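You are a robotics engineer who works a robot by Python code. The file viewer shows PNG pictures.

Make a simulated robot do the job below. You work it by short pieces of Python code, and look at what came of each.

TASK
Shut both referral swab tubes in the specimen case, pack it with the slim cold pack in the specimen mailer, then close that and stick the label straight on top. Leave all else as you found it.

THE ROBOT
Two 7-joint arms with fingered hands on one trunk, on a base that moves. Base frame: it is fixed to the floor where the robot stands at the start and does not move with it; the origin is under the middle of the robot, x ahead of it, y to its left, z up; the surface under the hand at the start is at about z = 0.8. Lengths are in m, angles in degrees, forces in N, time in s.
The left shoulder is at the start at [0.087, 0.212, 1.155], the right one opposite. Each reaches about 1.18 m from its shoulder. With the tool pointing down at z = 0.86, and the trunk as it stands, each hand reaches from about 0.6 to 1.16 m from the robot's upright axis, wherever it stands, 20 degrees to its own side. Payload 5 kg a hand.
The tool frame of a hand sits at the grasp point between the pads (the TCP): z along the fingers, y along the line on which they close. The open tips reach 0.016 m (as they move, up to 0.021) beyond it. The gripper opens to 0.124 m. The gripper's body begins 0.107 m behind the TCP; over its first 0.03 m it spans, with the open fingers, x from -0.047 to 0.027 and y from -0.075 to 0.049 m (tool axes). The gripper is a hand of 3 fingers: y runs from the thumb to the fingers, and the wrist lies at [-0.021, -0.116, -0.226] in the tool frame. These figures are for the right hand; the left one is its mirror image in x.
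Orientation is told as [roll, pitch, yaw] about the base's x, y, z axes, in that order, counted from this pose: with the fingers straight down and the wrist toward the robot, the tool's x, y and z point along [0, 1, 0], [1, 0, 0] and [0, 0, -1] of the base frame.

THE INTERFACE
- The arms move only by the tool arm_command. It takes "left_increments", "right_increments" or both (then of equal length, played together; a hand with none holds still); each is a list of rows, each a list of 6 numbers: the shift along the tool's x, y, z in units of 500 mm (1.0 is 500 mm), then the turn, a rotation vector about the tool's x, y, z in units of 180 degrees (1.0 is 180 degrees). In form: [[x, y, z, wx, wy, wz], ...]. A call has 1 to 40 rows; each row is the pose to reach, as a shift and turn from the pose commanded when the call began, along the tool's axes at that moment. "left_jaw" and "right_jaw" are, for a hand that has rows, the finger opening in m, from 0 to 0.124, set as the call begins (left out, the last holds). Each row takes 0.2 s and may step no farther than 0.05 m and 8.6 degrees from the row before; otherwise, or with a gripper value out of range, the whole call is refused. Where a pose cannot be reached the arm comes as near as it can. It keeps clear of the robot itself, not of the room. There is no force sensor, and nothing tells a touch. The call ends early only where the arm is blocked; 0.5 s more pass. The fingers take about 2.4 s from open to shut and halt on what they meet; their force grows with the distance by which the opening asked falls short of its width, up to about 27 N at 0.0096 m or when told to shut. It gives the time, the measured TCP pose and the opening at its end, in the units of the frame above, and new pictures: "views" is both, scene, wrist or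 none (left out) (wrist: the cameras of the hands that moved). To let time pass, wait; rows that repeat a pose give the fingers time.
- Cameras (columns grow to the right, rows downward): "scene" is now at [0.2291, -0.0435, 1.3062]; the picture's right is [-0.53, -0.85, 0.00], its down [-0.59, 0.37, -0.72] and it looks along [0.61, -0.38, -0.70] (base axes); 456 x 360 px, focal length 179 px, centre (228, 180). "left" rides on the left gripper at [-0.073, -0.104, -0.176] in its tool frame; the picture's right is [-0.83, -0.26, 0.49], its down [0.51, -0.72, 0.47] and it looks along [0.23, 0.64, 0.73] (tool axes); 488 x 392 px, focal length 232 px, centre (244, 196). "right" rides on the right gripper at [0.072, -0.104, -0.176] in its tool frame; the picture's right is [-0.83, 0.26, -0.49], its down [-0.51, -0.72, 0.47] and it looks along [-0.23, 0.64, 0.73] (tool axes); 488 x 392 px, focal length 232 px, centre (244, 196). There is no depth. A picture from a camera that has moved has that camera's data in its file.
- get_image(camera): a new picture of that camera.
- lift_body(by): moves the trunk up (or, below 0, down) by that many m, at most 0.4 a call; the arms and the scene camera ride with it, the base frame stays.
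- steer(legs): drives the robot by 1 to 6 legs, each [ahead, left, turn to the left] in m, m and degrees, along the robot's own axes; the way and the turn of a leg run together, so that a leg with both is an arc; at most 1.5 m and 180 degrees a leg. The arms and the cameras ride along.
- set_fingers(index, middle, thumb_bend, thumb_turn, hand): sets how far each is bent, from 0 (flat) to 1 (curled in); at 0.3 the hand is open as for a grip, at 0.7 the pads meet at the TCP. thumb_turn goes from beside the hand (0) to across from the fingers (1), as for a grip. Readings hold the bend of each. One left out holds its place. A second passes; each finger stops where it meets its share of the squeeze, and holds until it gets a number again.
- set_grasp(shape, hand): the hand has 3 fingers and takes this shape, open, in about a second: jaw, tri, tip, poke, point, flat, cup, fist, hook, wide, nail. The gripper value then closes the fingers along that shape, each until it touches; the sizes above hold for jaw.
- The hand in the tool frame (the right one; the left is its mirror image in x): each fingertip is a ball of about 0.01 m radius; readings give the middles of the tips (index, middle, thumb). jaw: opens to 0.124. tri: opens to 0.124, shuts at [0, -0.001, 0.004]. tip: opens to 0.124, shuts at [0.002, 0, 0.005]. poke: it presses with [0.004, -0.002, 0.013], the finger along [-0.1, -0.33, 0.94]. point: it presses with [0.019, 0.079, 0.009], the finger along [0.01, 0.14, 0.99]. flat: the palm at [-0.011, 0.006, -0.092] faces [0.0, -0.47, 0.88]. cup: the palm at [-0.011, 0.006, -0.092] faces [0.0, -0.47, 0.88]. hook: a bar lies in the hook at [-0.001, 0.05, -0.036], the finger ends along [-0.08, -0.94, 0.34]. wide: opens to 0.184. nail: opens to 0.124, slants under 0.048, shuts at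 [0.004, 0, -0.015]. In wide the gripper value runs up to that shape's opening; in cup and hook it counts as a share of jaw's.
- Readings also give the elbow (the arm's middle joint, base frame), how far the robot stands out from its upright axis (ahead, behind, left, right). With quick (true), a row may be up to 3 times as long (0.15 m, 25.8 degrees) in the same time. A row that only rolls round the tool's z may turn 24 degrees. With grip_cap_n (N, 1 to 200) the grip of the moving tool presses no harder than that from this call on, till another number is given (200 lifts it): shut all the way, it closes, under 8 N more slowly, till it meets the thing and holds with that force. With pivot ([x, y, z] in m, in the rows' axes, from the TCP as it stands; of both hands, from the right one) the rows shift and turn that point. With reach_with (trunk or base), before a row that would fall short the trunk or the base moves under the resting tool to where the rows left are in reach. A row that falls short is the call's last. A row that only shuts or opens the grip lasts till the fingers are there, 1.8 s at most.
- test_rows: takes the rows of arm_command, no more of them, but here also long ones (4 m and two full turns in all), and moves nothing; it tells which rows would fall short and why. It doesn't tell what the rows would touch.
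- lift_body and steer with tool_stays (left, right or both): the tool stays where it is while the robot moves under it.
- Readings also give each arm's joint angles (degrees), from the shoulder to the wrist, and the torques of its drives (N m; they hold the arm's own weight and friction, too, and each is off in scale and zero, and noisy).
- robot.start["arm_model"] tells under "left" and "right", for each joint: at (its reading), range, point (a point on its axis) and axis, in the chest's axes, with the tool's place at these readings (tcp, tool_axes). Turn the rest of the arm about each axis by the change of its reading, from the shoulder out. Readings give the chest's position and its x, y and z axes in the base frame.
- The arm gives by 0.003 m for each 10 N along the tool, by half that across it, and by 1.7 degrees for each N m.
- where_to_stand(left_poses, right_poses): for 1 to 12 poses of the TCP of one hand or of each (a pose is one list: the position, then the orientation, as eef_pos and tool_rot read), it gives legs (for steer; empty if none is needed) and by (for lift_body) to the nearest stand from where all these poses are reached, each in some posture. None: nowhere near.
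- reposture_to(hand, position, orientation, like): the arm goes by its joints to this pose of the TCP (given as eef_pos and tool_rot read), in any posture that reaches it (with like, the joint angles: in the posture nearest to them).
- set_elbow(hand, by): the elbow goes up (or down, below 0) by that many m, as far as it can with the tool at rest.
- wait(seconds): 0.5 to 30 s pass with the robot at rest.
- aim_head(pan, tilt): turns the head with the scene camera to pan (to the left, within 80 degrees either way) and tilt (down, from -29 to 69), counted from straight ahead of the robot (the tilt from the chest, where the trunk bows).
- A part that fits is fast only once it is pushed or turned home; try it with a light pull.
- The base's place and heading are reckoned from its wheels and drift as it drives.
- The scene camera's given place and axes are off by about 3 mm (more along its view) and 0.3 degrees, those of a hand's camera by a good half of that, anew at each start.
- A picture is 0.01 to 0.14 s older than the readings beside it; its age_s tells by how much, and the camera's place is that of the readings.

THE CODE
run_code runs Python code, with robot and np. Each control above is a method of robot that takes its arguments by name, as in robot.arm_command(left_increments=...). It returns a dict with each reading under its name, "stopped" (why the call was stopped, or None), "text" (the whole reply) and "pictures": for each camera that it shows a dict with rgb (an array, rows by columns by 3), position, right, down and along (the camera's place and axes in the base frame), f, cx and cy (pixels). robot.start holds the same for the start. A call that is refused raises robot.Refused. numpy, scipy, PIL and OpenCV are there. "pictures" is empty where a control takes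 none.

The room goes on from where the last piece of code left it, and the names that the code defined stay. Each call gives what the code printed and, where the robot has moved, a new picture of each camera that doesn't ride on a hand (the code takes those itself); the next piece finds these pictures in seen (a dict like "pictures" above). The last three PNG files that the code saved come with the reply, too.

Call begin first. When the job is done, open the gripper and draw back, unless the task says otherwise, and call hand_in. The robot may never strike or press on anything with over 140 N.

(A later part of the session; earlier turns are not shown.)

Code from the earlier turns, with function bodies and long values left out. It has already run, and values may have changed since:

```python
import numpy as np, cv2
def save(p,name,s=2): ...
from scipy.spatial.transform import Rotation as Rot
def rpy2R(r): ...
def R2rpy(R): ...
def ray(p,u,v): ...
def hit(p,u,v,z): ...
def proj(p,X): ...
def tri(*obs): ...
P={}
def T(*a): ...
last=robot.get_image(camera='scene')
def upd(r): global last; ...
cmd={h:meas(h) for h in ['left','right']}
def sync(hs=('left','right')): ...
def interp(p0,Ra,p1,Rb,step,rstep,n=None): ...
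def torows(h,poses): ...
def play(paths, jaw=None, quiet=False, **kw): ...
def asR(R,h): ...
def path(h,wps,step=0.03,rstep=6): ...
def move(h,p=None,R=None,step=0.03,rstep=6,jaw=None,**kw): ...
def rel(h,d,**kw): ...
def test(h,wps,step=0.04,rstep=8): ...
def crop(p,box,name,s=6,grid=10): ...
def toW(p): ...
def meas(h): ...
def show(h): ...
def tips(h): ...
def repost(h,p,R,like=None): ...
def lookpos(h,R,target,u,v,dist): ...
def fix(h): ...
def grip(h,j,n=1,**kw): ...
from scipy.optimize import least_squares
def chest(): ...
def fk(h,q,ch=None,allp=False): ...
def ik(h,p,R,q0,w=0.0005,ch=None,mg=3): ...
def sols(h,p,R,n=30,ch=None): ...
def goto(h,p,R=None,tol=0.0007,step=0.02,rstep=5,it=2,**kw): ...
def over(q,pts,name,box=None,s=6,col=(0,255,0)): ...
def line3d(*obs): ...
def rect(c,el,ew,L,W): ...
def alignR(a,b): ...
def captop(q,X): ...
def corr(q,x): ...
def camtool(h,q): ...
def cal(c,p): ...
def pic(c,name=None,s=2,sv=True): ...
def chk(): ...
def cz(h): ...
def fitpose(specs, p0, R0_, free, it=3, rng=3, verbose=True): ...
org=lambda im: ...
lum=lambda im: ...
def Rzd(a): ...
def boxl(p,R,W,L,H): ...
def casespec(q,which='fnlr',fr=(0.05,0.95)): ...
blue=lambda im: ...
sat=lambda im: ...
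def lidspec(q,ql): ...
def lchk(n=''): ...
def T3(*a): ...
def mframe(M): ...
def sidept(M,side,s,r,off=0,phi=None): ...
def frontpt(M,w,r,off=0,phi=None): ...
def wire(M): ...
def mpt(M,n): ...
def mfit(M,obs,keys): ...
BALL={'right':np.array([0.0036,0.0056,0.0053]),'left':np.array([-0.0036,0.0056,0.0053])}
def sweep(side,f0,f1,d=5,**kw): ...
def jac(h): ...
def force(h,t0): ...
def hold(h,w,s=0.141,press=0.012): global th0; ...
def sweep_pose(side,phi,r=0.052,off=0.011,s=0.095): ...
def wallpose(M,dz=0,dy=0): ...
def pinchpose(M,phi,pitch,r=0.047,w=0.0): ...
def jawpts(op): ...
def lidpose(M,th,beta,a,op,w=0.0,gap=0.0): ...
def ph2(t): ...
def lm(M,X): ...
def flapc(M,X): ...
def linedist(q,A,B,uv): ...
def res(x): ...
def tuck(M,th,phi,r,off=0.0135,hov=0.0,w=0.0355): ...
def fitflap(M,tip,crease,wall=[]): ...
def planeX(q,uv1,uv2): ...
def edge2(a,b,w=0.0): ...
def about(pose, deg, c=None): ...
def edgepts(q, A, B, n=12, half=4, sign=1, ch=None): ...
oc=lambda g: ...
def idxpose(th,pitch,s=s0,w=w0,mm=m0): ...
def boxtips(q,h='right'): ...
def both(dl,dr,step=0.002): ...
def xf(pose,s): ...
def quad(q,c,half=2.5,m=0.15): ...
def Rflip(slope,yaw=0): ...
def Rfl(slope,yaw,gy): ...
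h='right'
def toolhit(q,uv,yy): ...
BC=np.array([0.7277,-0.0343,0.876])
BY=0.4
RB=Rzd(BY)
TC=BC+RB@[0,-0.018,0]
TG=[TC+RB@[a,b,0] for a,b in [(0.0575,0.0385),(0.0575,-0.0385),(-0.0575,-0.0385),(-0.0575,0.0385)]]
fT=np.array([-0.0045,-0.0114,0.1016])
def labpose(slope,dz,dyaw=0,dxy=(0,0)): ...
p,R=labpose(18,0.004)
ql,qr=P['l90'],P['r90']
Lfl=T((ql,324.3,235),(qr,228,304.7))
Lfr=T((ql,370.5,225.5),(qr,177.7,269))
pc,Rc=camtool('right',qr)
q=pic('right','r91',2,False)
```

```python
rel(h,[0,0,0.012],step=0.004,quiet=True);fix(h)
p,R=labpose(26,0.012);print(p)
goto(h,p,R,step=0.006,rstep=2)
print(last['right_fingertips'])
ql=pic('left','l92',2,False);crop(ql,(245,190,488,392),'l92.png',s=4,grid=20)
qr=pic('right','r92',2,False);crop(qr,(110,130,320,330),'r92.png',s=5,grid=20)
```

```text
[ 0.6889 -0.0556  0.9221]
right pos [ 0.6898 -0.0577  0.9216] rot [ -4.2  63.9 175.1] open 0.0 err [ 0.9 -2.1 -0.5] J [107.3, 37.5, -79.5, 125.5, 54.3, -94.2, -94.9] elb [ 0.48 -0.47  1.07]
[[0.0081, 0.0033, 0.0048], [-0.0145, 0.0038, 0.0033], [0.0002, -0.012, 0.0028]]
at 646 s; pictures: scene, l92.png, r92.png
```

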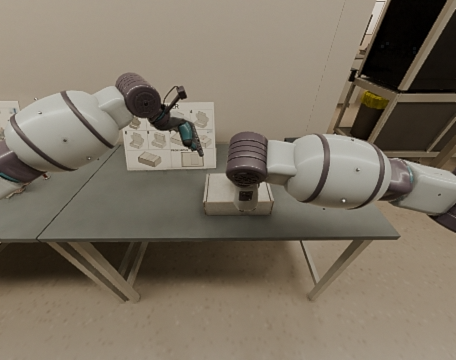

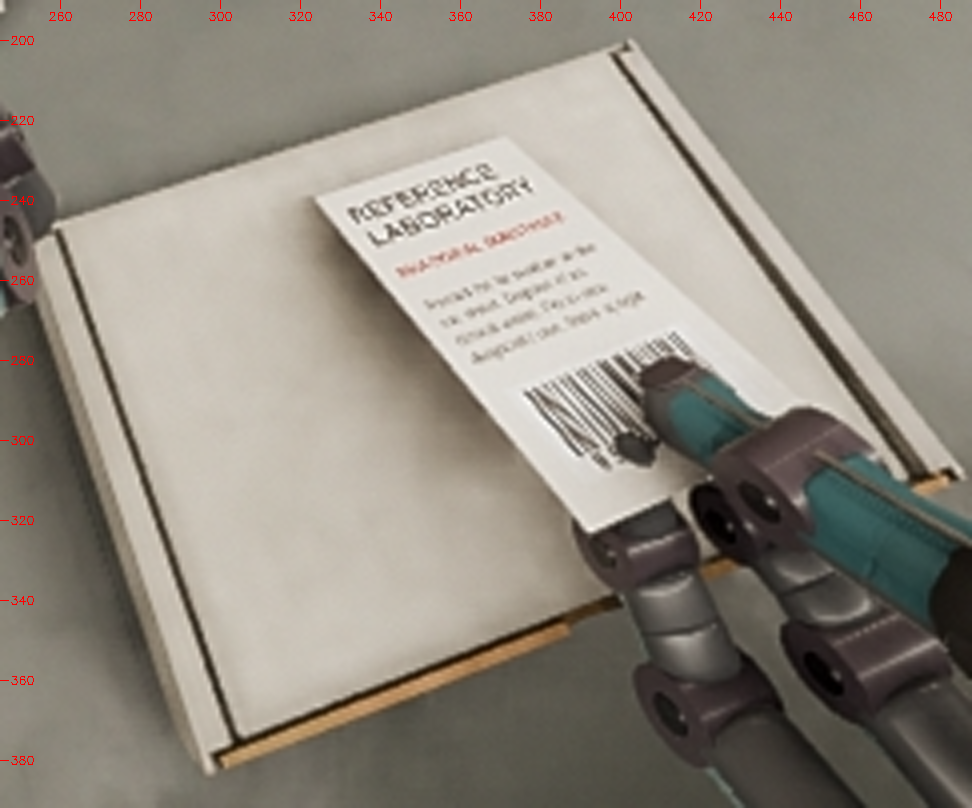

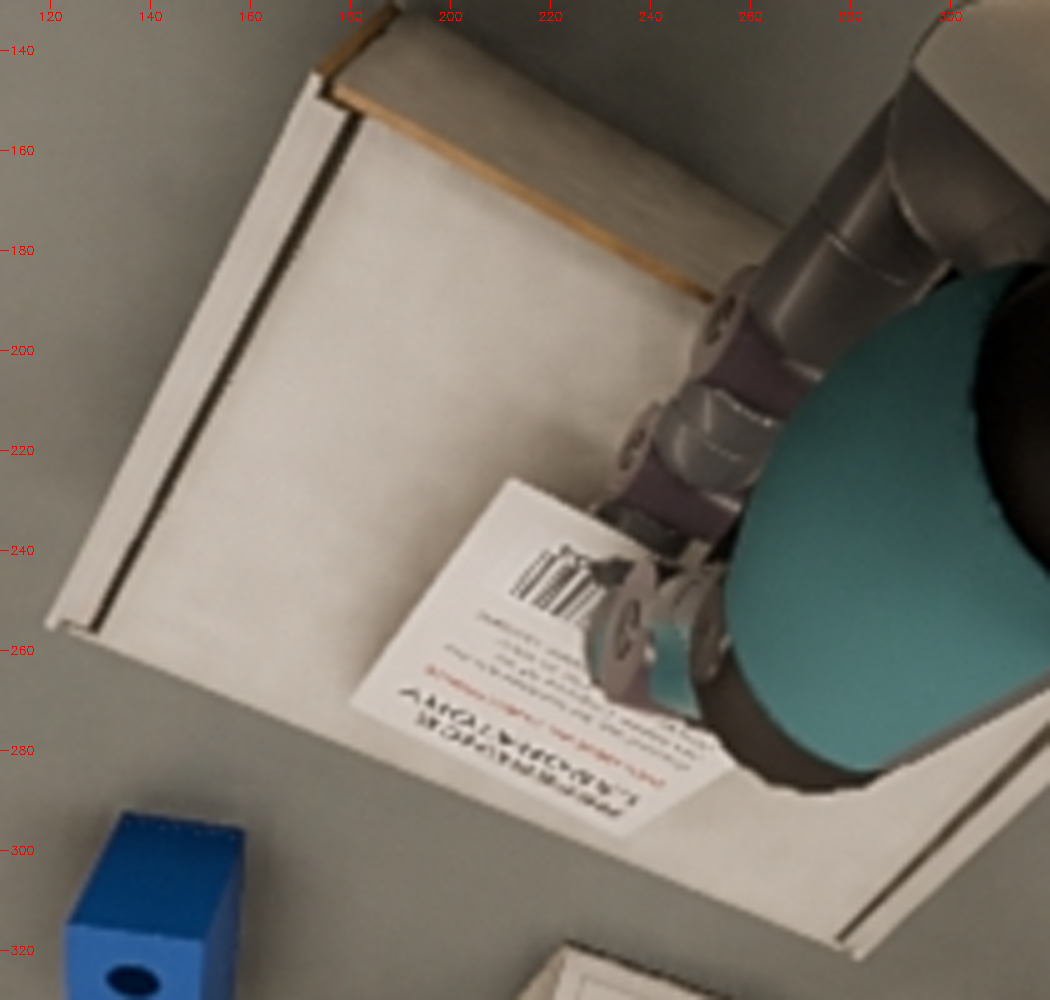

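```python
def line3(a,b):
    (n1,c1),(n2,c2)=planeX(*a),planeX(*b);d=np.cross(n1,n2);d/=np.linalg.norm(d);return d*np.sign(d[0])
def yawof(d): return np.degrees(np.arctan2(d[1],d[0]))
BRp=T((ql,402.5,199.6),(qr,118.7,255));FRp=T((ql,486,309),(qr,173.3,144.5))
for q,pts in [(ql,[(402.5,199.6),(486,309),(297.3,383.5),(259.3,247.5),(304,374.5),(398,203.5),(474,308.5)]),(qr,[(118.7,255),(173.3,144.5),(281.3,322.3),(128.7,256),(181,153.5),(278,318),(319,277)])]:
    print([hit(q,*uv,0.876)[:2].round(4).tolist() for uv in pts])
Lfl=T((ql,323.4,238.8),(qr,234,297.8));Lfr=T((ql,371.3,223.8),(qr,179.7,270.8))
print(np.linalg.norm(Lfl-Lfr),'far edge yaw',yawof(Lfl-Lfr)-90)
eL_l=edgepts(ql,(330,246.7),(385,313),sign=-1,half=2);eL_r=edgepts(qr,(237,295.6),(255,281),sign=-1,half=2)
eR_l=edgepts(ql,(378,229.6),(440,287),sign=1,half=2);eR_r=edgepts(qr,(183,266),(209,229.5),sign=1,half=2)
print(np.round([eL_l,eL_r,eR_l,eR_r],1).tolist())
for a,b in ((eL_l,eL_r),(eR_l,eR_r)):
    d=line3((ql,*a),(qr,*b));print(d,yawof(d))
pc,Rc=camtool('right',qr);print(pc,[(Rc.T@(X-pc)).round(4) for X in (Lfl,Lfr)])
```

```text
[ 0.8091 -0.1513  0.8785] [array([ 0.1, -0.2]), array([ 0.3, -0.1])]
[ 0.6548 -0.153   0.8789] [array([ 0.1, -0.3]), array([ 0.3, -0.1])]
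[[0.8097, -0.153], [0.6541, -0.1552], [0.65, 0.0833], [0.8028, 0.0757], [0.6552, 0.0734], [0.806, -0.1429], [0.6584, -0.1426]]
[[0.8123, -0.1517], [0.6562, -0.1535], [0.8089, 0.0869], [0.8074, -0.1412], [0.6602, -0.1437], [0.8038, 0.0772], [0.7119, 0.0735]]
[ 0.7842 -0.0075  0.8925] [array([ 0. , -0.1]), array([ 0.1, -0.1])]
[ 0.7862 -0.082   0.886 ] [array([ 0., -0.]), array([0., 0.])]
0.07481376085205708 far edge yaw 1.500333528409655
[[[329.4, 247.2], [384.1, 313.7]], [[237.6, 296.3], [255.7, 281.9]], [[377.9, 229.8], [441.0, 285.9]], [[182.8, 265.9], [209.0, 229.5]]]
[ 0.9422  0.1025 -0.3191] 6.208826205850121
[ 0.9289  0.0752 -0.3626] 4.62568306659006
[ 0.6888 -0.0555  0.9222] [array([-0.0489, -0.0135,  0.0986]), array([ 0.0258, -0.0114,  0.1034])]
at 646 s; pictures: none, as the robot has not moved
```

```python
def fitlabel(obs,pc,Rc,x0=None):
    # label frame in tool coordinates: origin far-edge centre, ex toward far end, ey to the left, ez up
    B0=np.array([[0,0,1.],[-1,0,0],[0,-1,0]]).T
    def mk(x):
        Rl=B0@Rot.from_rotvec(np.radians(x[3:6])).as_matrix();return x[:3]/1000,Rl
    def pt(x,a,b):
        c,Rl=mk(x);return pc+Rc@(c+Rl@[a,b,0])
    def f(x):
        w=x[6]/2000;L=x[7]/1000;C={'fl':(0,w),'fr':(0,-w),'nl':(-L,w),'nr':(-L,-w)};r=[]
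        for q,n,u,v in obs:
            if n in C: r+=list(proj(q,pt(x,*C[n]))-[u,v])
            else: r.append(0.5*linedist(q,pt(x,*C[n[:2]]),pt(x,*C[n[2:]]),(u,v)))
        return np.r_[r,(x[6]-76)*0.5,(x[7]-115)*0.5]
    s=least_squares(f,[-10,-12,101,0,0,0,76,115]);print(s.x.round(1),s.fun.round(1));return mk(s.x)
obs=[(ql,'fl',323.4,238.8),(qr,'fl',234,297.8),(ql,'fr',371.3,223.8),(qr,'fr',179.7,270.8),(ql,'nl',392.3,323),(qr,'nr',212.3,225.2),(ql,'nlnr',410,315.7),(qr,'nlnr',229,232.7),(ql,'frnr',441,285.9),(qr,'flnl',255.7,281.9)]
cL,RL_=fitlabel(obs,pc,Rc)
print(Rot.from_matrix(Rc@RL_).as_euler('ZYX',degrees=True))
BC=np.array([0.7305,-0.0340,0.8775]);BY=0.85;RB=Rzd(BY);TC=BC+RB@[0,-0.018,0]
TG=[TC+RB@[a,b,0] for a,b in [(0.0575,0.038),(0.0575,-0.038),(-0.0575,-0.038),(-0.0575,0.038)]]
def labpose(ls,dz,dyaw=0,dxy=(0,0),droll=0):
    R=Rot.from_euler('ZYX',[BY+dyaw,ls,droll],degrees=True).as_matrix()@RL_.T
    return (TG[0]+TG[1])/2+[dxy[0],dxy[1],dz]-R@cL,R
p,R=labpose(21,0.007);print(p,R[:,2],R[:,0],cmd[h][0],cmd[h][1][:,2])
goto(h,p,R,step=0.004,rstep=1.5)
print(last['right_fingertips'])
ql=pic('left','l93',2,False);over(ql,[TG+TG[:1]],'l93.png',box=(300,200,460,350),s=6)
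qr=pic('right','r93',2,False);over(qr,[TG+TG[:1]],'r93.png',box=(160,190,290,320),s=7)
```

```text
[-11.3 -12.1 101.5   1.7  -4.2   4.6  75.3 114.2] [ 0.1  0.1  0.2 -0.4 -0.3 -0.5 -0.5 -0.1  0.2 -0.1  0.4 -0.4  0.2  0.3
  0.3 -0.9 -0.3 -0.4]
[ 4.5146 21.6324  5.6699]
[ 0.6908 -0.0559  0.9172] [ 0.9034 -0.0681 -0.4234] [-0.0476 -0.9971  0.0588] [ 0.6889 -0.0556  0.9221] [ 0.8988 -0.0032 -0.4384]
right pos [ 0.6909 -0.057   0.9176] rot [   7.7   64.7 -175.9] open 0.0 err [ 0.1 -1.1  0.4] J [108.3, 34.8, -81.9, 124.2, 52.5, -99.0, -93.7] elb [ 0.49 -0.46  1.07]
[[0.0081, 0.0033, 0.0048], [-0.0145, 0.0038, 0.0033], [0.0002, -0.012, 0.0028]]
at 648 s; pictures: scene, l93.png, r93.png
```

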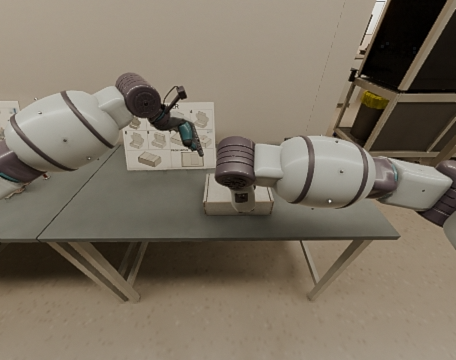

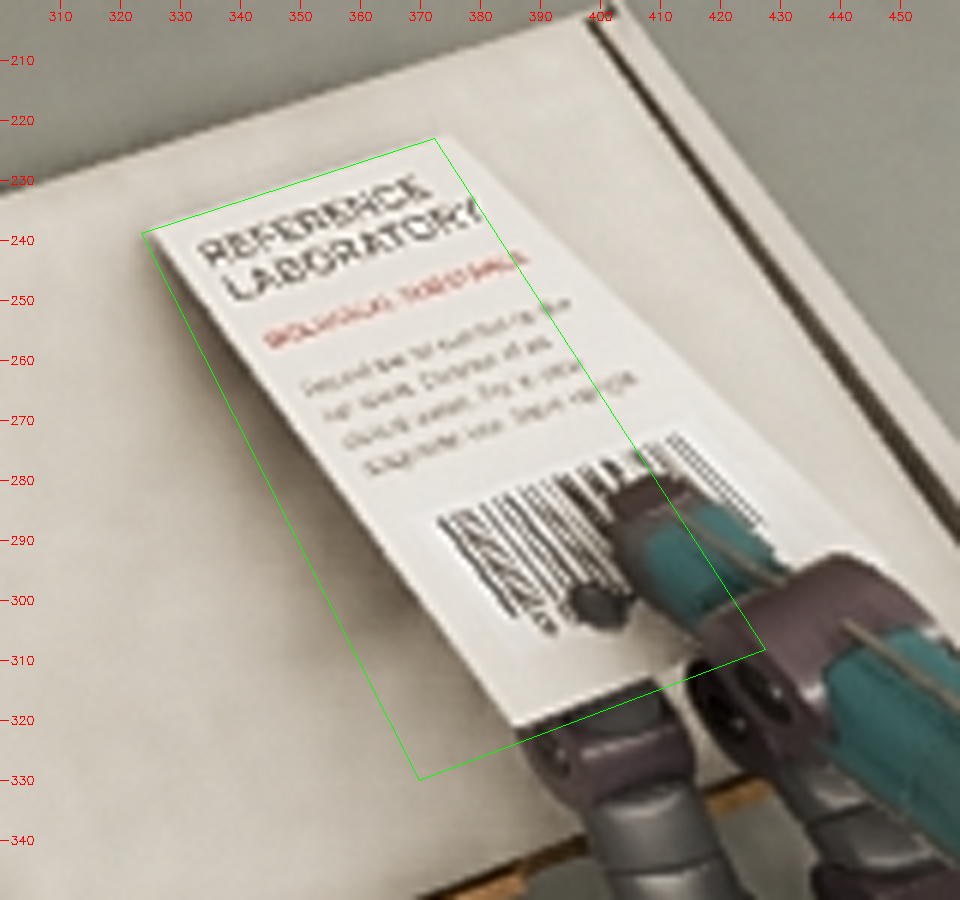

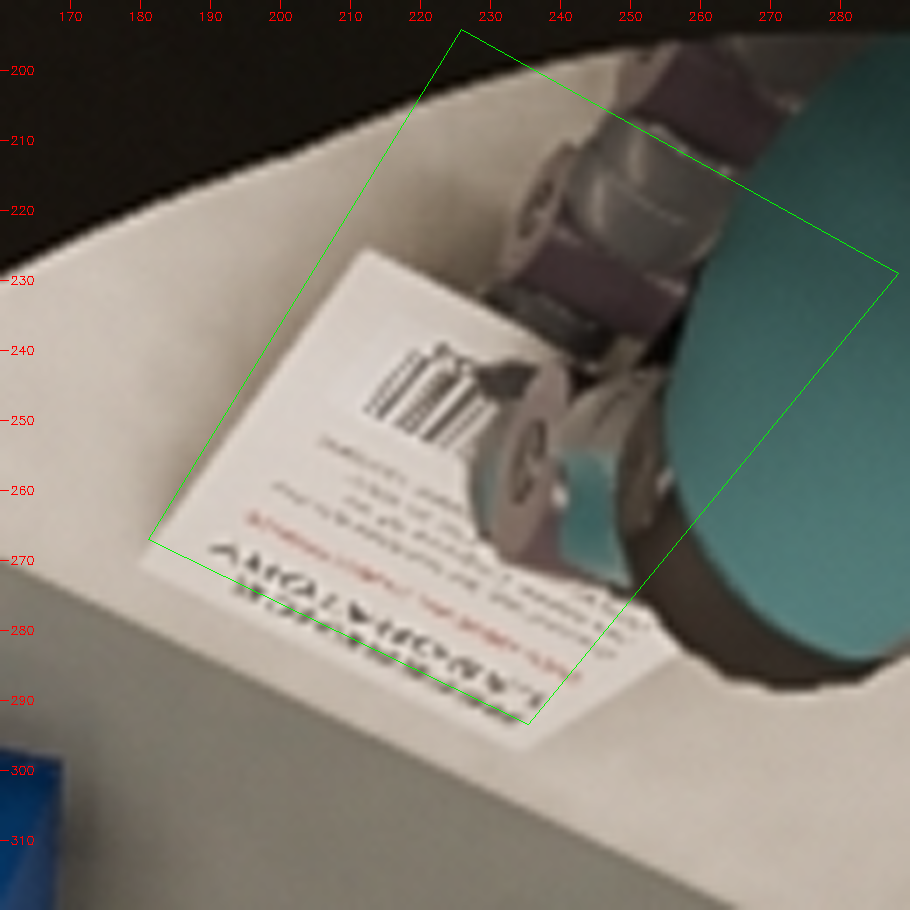

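```python
p,R=labpose(21,-0.0005)
move(h,p,R,step=0.0025)
print(last['right_fingertips'])
ql=pic('left','l94',2,False);over(ql,[TG+TG[:1]],'l94.png',box=(300,200,460,350),s=6)
RLp=rpy2R([-25,20,0])
def pokep(a,b,dz,R=None):
    R=RLp if R is None else R
    return TC+RB@[a,b,0.009+dz]-R@np.array(BALL['left']),R
pp,_=pokep(0.0495,0,0.02)
print(pp,test('left',[(pp,RLp)])['text'][:40],last['left_fingertips'])
move('left',pp+[0.01,0.01,0.03],RLp,step=0.02,quiet=True);fix('left')
goto('left',pp,RLp,step=0.012)
ql=pic('left','l95',2,False);over(ql,[TG+TG[:1]],'l95.png',s=2)
qr=pic('right','r95',2,False);over(qr,[TG+TG[:1]],'r95.png',box=(140,190,290,340),s=6)
```

```text
right pos [ 0.6906 -0.0557  0.9107] rot [   7.7   64.7 -175.9] open 0.0 err [-0.2  0.2  1. ] J [107.7, 34.8, -82.4, 124.1, 51.7, -98.5, -93.7] elb [ 0.49 -0.46  1.07]
[[0.0081, 0.0033, 0.0048], [-0.0145, 0.0038, 0.0033], [0.0002, -0.012, 0.0028]]
every row is in reach
left fingertips at the last pose, as now bent (base frame): [[0.722, -0.289, 0.909], [0.745, -0.253, 0.956], [0.738, -0.275, 0.959]]
[ 0.7749 -0.0459  0.9123] every row is in reach
left fingertips at [[-0.004, 0.0021, 0.0043], [0.0132, -0.0036, -0.0568], [-0.0095, -0.0041, -0.0496]]
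left pos [ 0.7753 -0.0447  0.9111] rot [-24.9  19.7   0.4] open 0.0002 err [ 0.4  1.2 -1.2] J [103.0, 31.0, -67.7, 97.1, 67.8, -76.8, 73.5] elb [0.49 0.43 1.04]
at 653 s; pictures: scene, l94.png, l95.png, r95.png
```

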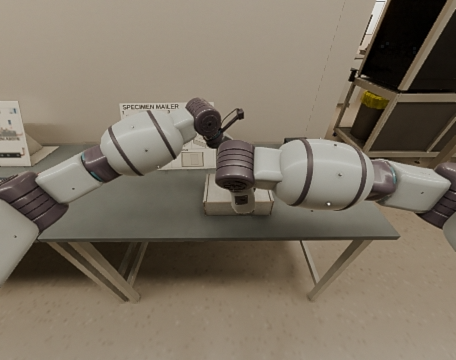

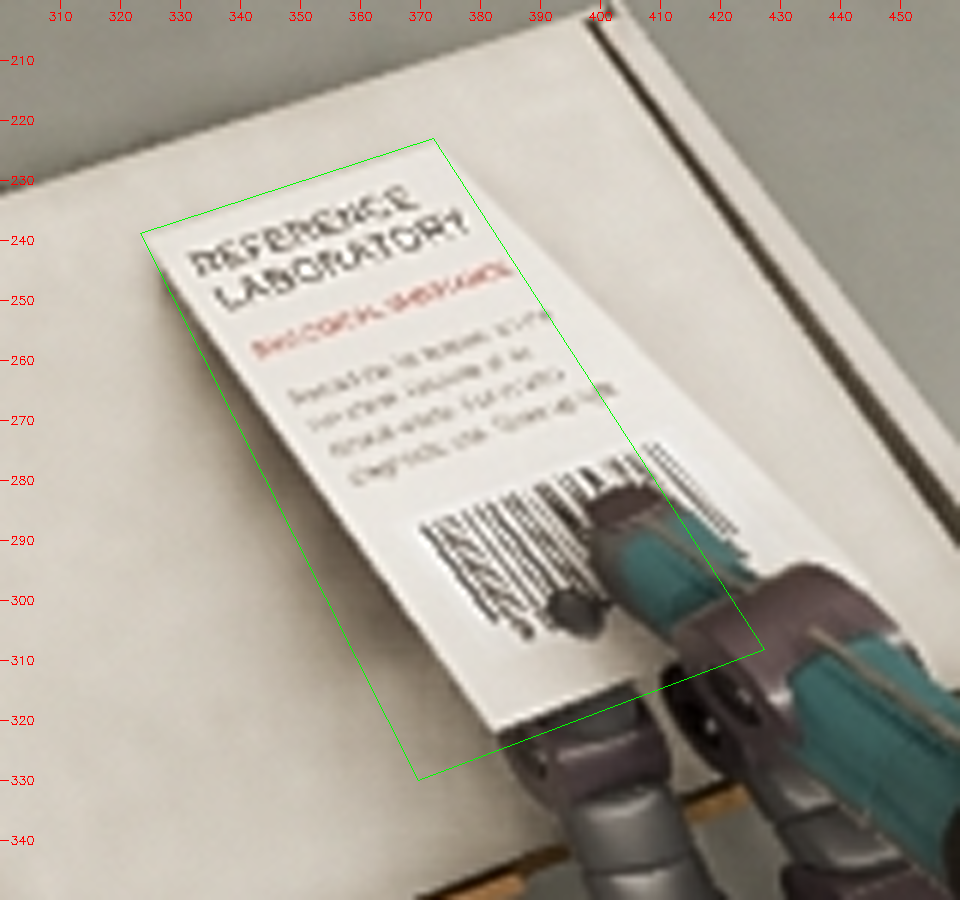

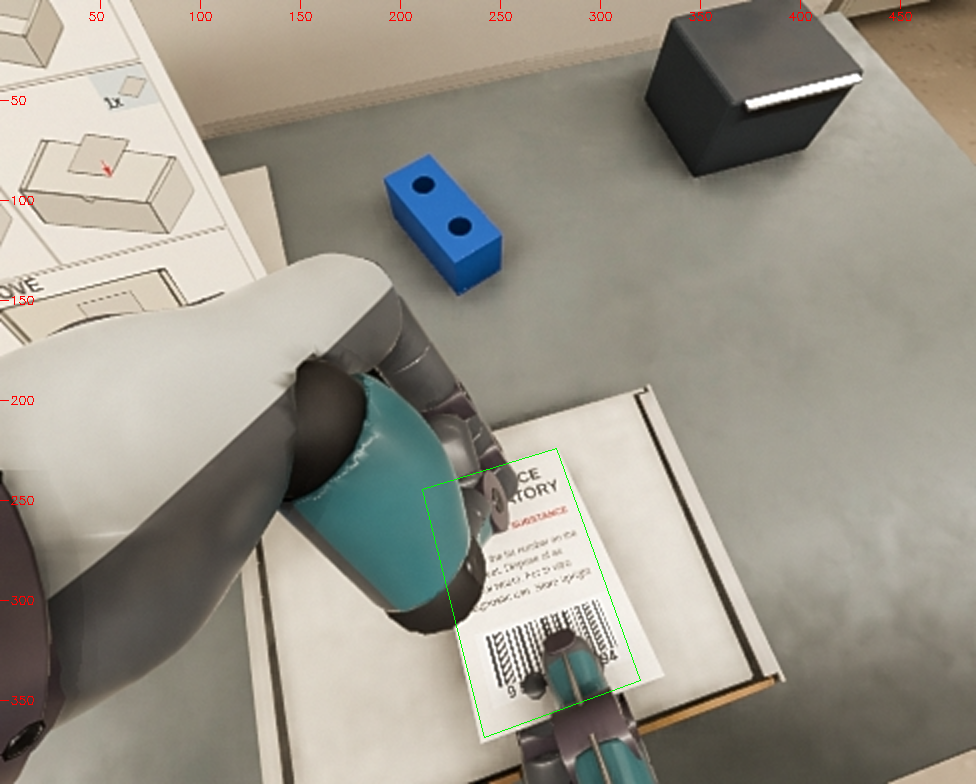

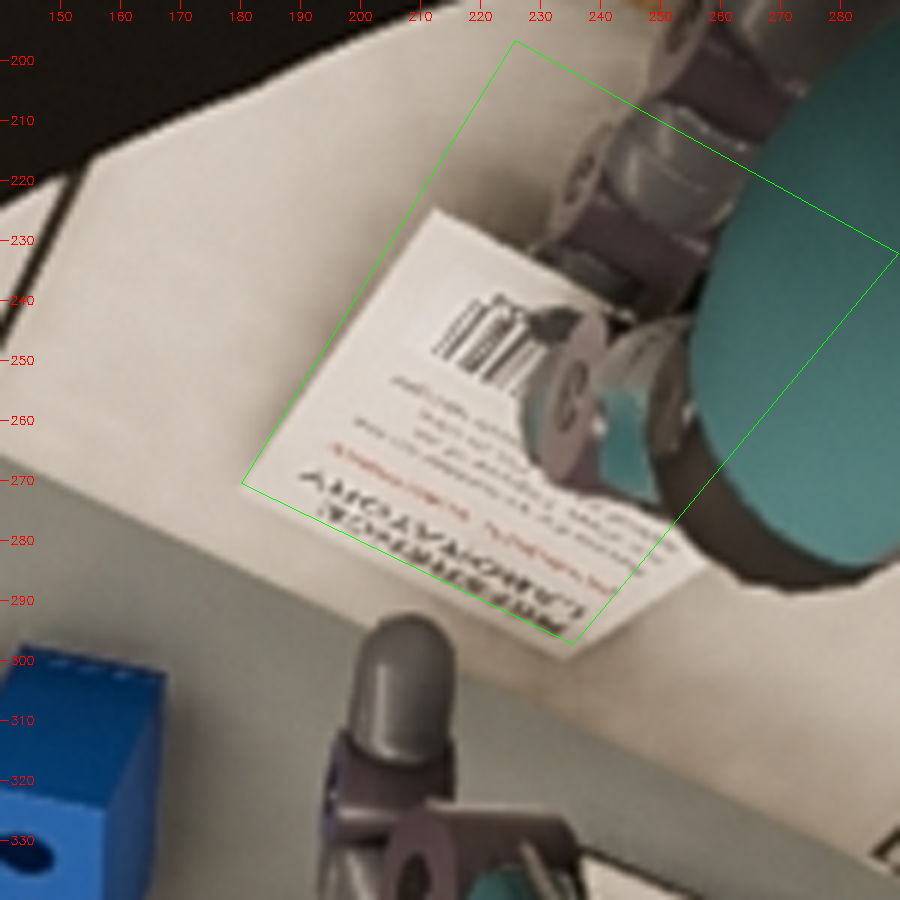

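```python
move('left',*pokep(0.048,0,0.008),step=0.006,quiet=True)
tl2=np.array(last['left_joint torques'])
for dz in (0.003,0.0,-0.002,-0.004):
    move('left',*pokep(0.048,0,dz),step=0.002,quiet=True);F=force('left',tl2);print(dz,F.round(1),last['left_fingertips'][0])
    if F[2]<-5: break
ql=pic('left','l96',2,False);over(ql,[TG+TG[:1]],'l96.png',box=(190,180,400,392),s=4)
qr=pic('right','r96',2,False);over(qr,[TG+TG[:1]],'r96.png',box=(140,190,290,340),s=6)
```

```text
0.003 [-1.7  0.9 -5.4] [-0.0052, -0.0003, 0.0038]
at 655 s; pictures: scene, l96.png, r96.png
```

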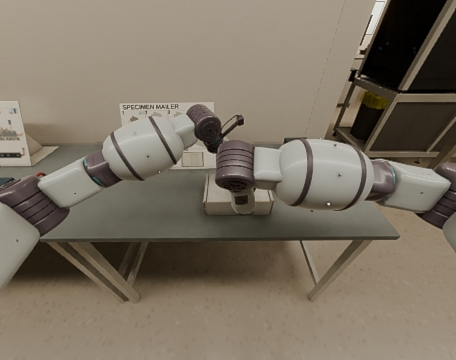

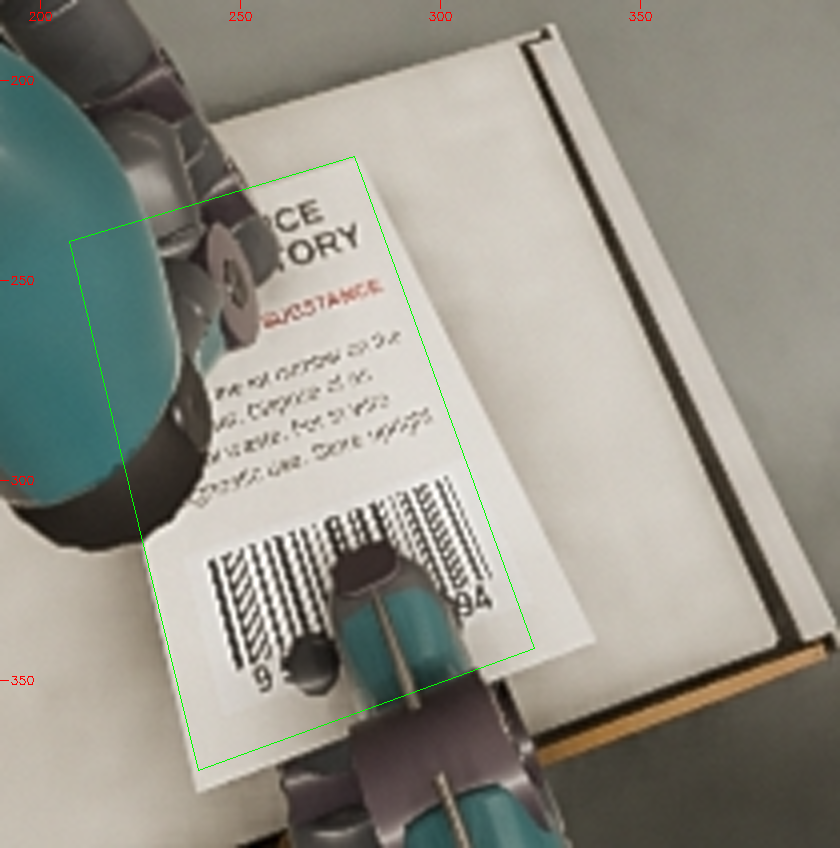

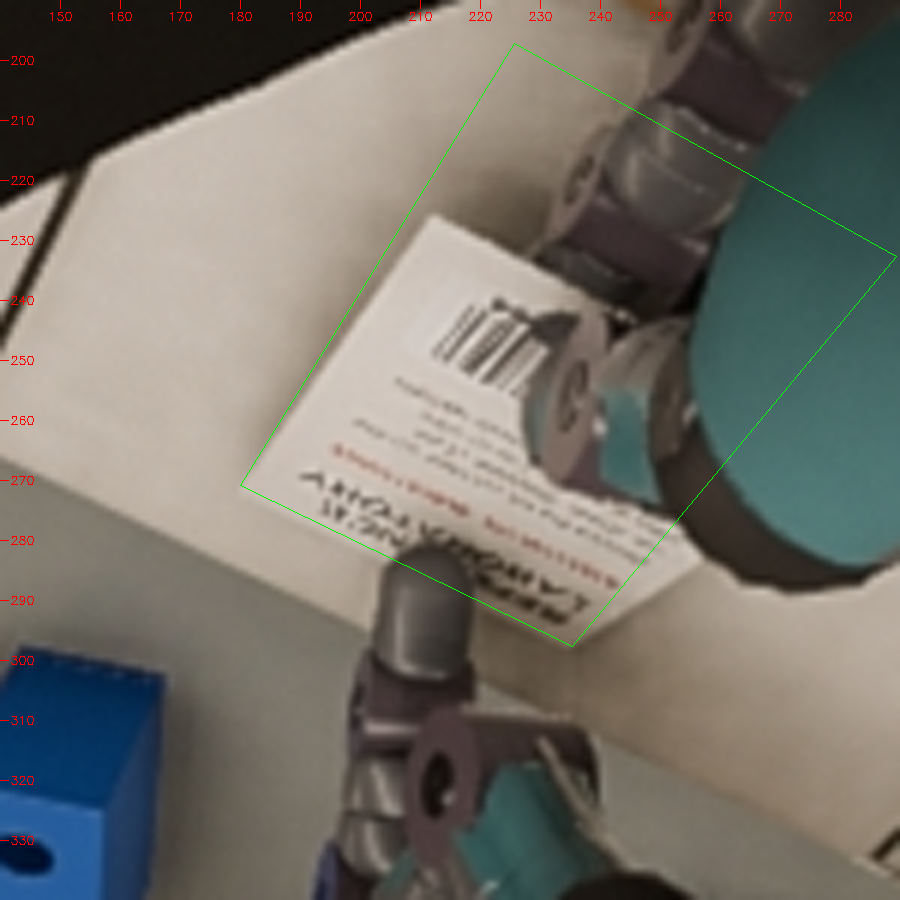

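```python
move('left',*pokep(0.048,0,0.0015),step=0.002,quiet=True);print(force('left',tl2).round(1))
upd(robot.set_fingers(thumb_bend=0.58,hand='right'));print(last['right_fingertips'],force('left',tl2).round(1))
ql=pic('left','l97a',2,False);over(ql,[TG+TG[:1]],'l97a.png',box=(190,180,400,392),s=4)
play({'right':path('right',[(cmd['right'][0]+RB@[-0.018,0,0],None),(cmd['right'][0]+RB@[-0.04,0,0.002],None)],0.003),
      'left':path('left',[pokep(0.048,0,-0.001)],0.0003)})
print(force('left',tl2).round(1))
ql=pic('left','l97',2,False);over(ql,[TG+TG[:1]],'l97.png',box=(190,180,400,392),s=4)
qr=pic('right','r97',2,False);over(qr,[TG+TG[:1]],'r97.png',box=(120,190,290,340),s=5)
```

```text
[-1.8 -0.2 -7.6]
[[0.0085, -0.0004, 0.0037], [-0.0163, 0.0045, 0.0031], [-0.0032, -0.0309, 0.0036]] [-3.8 -1.  -7.4]
right pos [ 0.6498 -0.0579  0.9137] rot [   7.5   64.7 -175.9] open 0.0165 err [-1.  -1.4  2. ] J [107.2, 35.1, -82.3, 129.5, 52.0, -101.7, -89.7] elb [ 0.48 -0.46  1.07]
left pos [ 0.773  -0.0443  0.8902] rot [-25.   19.8   0.5] open 0.0002 err [-0.4  1.7 -1.1] J [101.3, 31.1, -68.1, 97.2, 66.5, -75.7, 73.5] elb [0.49 0.43 1.03]
[-0.4  0.6  1.1]
at 660 s; pictures: scene, l97a.png, l97.png, r97.png
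```

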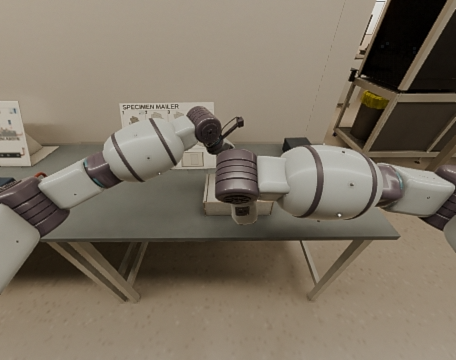

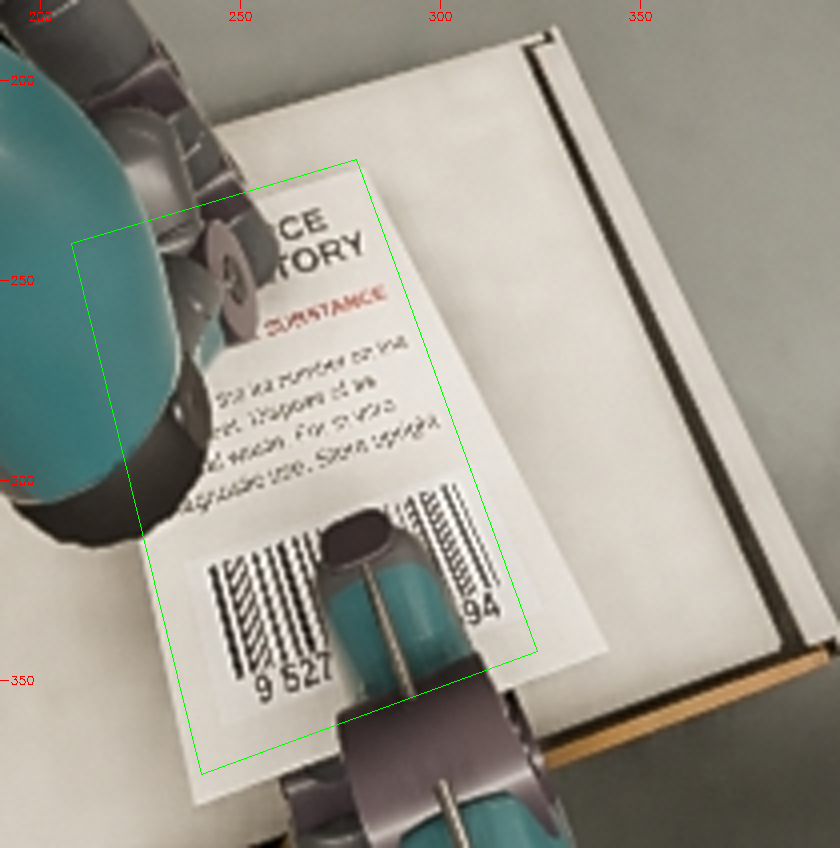

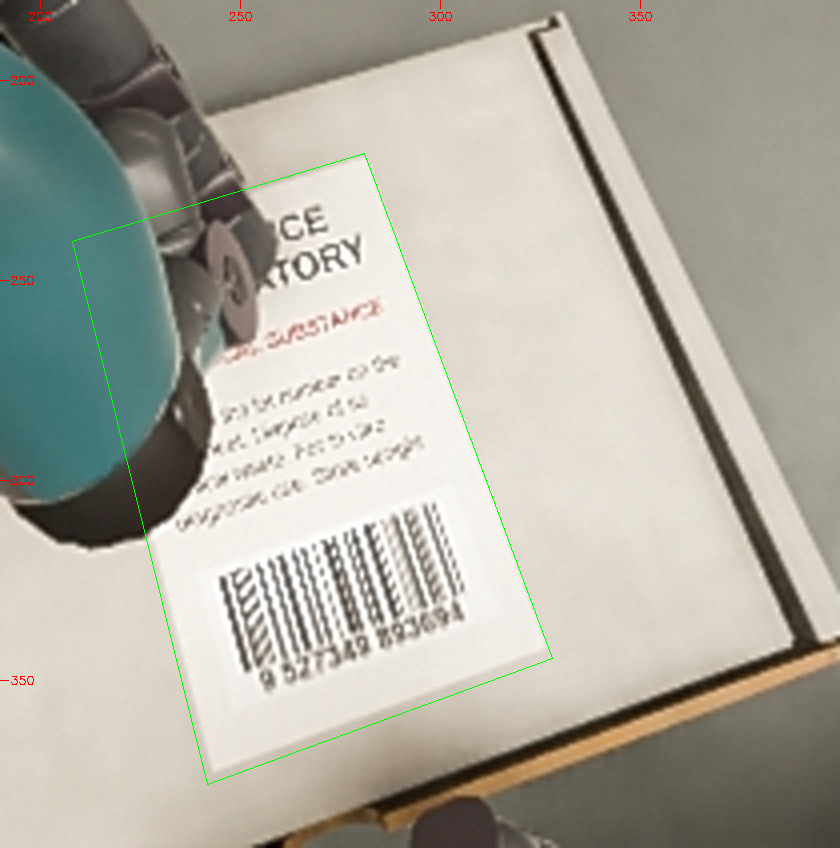

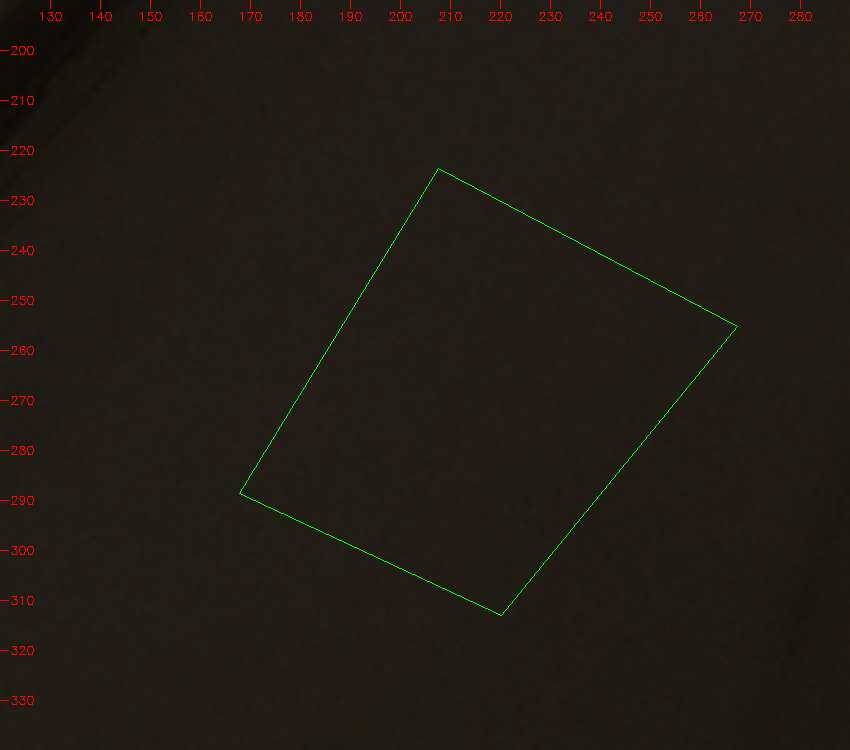

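```python
wps=[(cmd['right'][0]+[0.0,-0.02,0.05],Rzd(8)@cmd['right'][1]),([0.76,-0.27,1.0],Rfl(15,10,0))]
print(test('right',wps)['text'][:40])
play({'right':path('right',wps,0.02,4)})
def press(a,b,Fm=7,R=None):
    move('left',*pokep(a,b,0.006,R),step=0.015,quiet=True)
    move('left',*pokep(a,b,0.003,R),step=0.003,quiet=True);t0=np.array(last['left_joint torques'])
    for dz in (-0.002,-0.004,-0.006,-0.008,-0.010):
        move('left',*pokep(a,b,dz,R),step=0.0025,quiet=True);F=force('left',t0)
        if F[2]<-Fm: break
    upd(robot.wait(seconds=0.6))
    print((a,b),dz,F.round(1),last['left_fingertips'][0])
    move('left',*pokep(a,b,0.007,R),step=0.005,quiet=True)
move('left',*pokep(0.048,0,0.007),step=0.004,quiet=True)
RLp=rpy2R([-12,8,0])
press(0.045,0);press(0.0,0)
ql=pic('left','l98',2,False);over(ql,[TG+TG[:1]],'l98.png',s=2)
qr=pic('scene','s98',2,False);crop(qr,(190,150,290,230),'s98.png',s=9)
```

```text
every row is in reach
right fingertips at the last pose, as now bent (base frame): [[0.641, -0.501, 1.0], [0.644, -0.477, 0.996], [0.651, -0.492, 1.029]]
every row is in reach
right fingertips a
right pos [ 0.7617 -0.2747  0.9983] rot [  -0.6   74.6 -170.6] open 0.0165 err [ 1.7 -4.7 -1.7] J [109.2, 66.3, -74.1, 124.4, 59.8, -70.8, -129.4] elb [ 0.3  -0.63  1.13]
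(0.045, 0) -0.008 [ 1.7 -0.9 -8.5] [-0.0056, 0.0008, 0.0033]
(0.0, 0) -0.008 [-0.6 -1.  -8.3] [-0.0048, -0.0004, 0.0044]
at 677 s; pictures: scene, l98.png, s98.png
```

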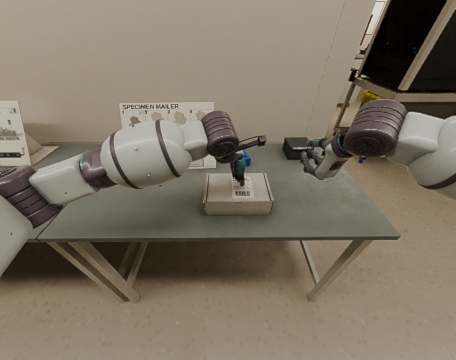

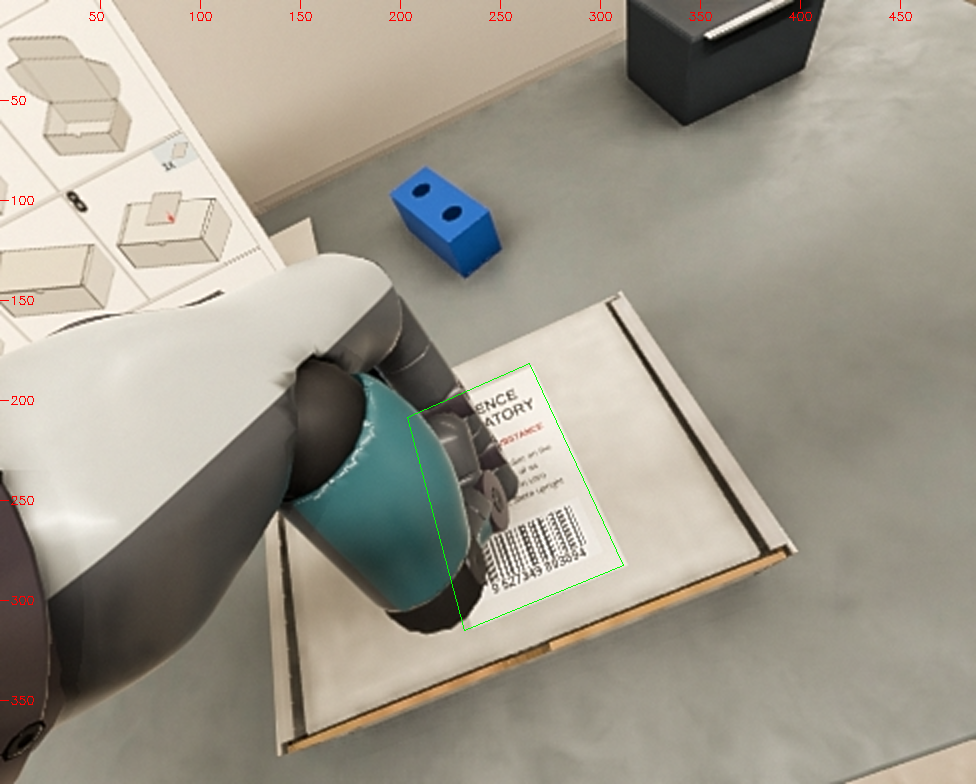

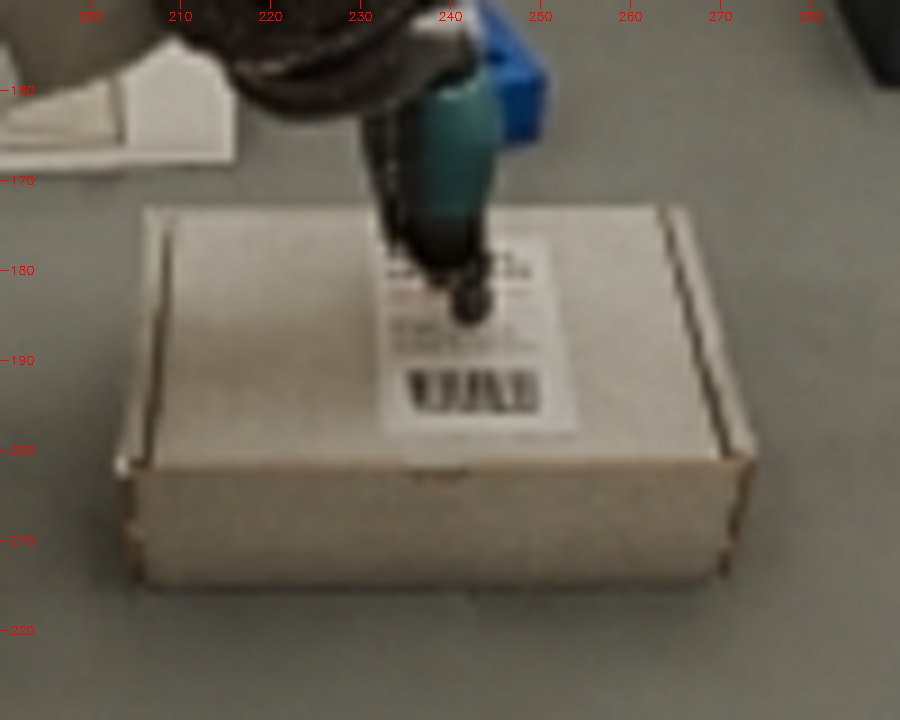

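```python
for a,b in [(-0.023,0),(-0.047,0),(-0.047,0.028),(-0.047,-0.028),(0,-0.028),(0.047,-0.028),(0.047,0.028),(0.023,0),(0,0.028)]:
    press(a,b,Fm=6)
move('left',[0.76,0.08,0.97],rpy2R([-20,10,0]),step=0.02)
ql=pic('left','l99',2,False);save(ql,'l99.png',2);over(ql,[TG+TG[:1]],'a.png',box=(245,190,488,392),s=4)
```

```text
(-0.023, 0) -0.008 [-1.6 -0.8 -7.9] [-0.0047, 0.0001, 0.0043]
(-0.047, 0) -0.01 [-3.7 -0.8 -8.7] [-0.0048, -0.0011, 0.003]
(-0.047, 0.028) -0.01 [-1.9 -0.4 -6.2] [-0.0054, 0.0003, 0.0041]
(-0.047, -0.028) -0.008 [-1.8 -0.5 -6.3] [-0.0042, 0.0004, 0.0037]
(0, -0.028) -0.008 [-0.5 -0.7 -6.4] [-0.0057, 0.0005, 0.0046]
(0.047, -0.028) -0.008 [ -0.9  -1.5 -10. ] [-0.0048, -0.0006, 0.0042]
(0.047, 0.028) -0.008 [-1.7 -1.1 -7.1] [-0.0049, -0.0012, 0.0039]
(0.023, 0) -0.008 [-1.6 -1.3 -7.9] [-0.0047, 0.0004, 0.004]
(0, 0.028) -0.01 [-2.8 -0.8 -7.7] [-0.0049, -0.0009, 0.0023]
left pos [0.7589 0.0826 0.9688] rot [-20.    9.9   0.4] open 0.0002 err [-1.1  2.6 -1.2] J [106.1, 45.5, -66.3, 108.6, 67.1, -76.4, 68.5] elb [0.44 0.53 1.08]
at 736 s; pictures: scene, l99.png, a.png
```

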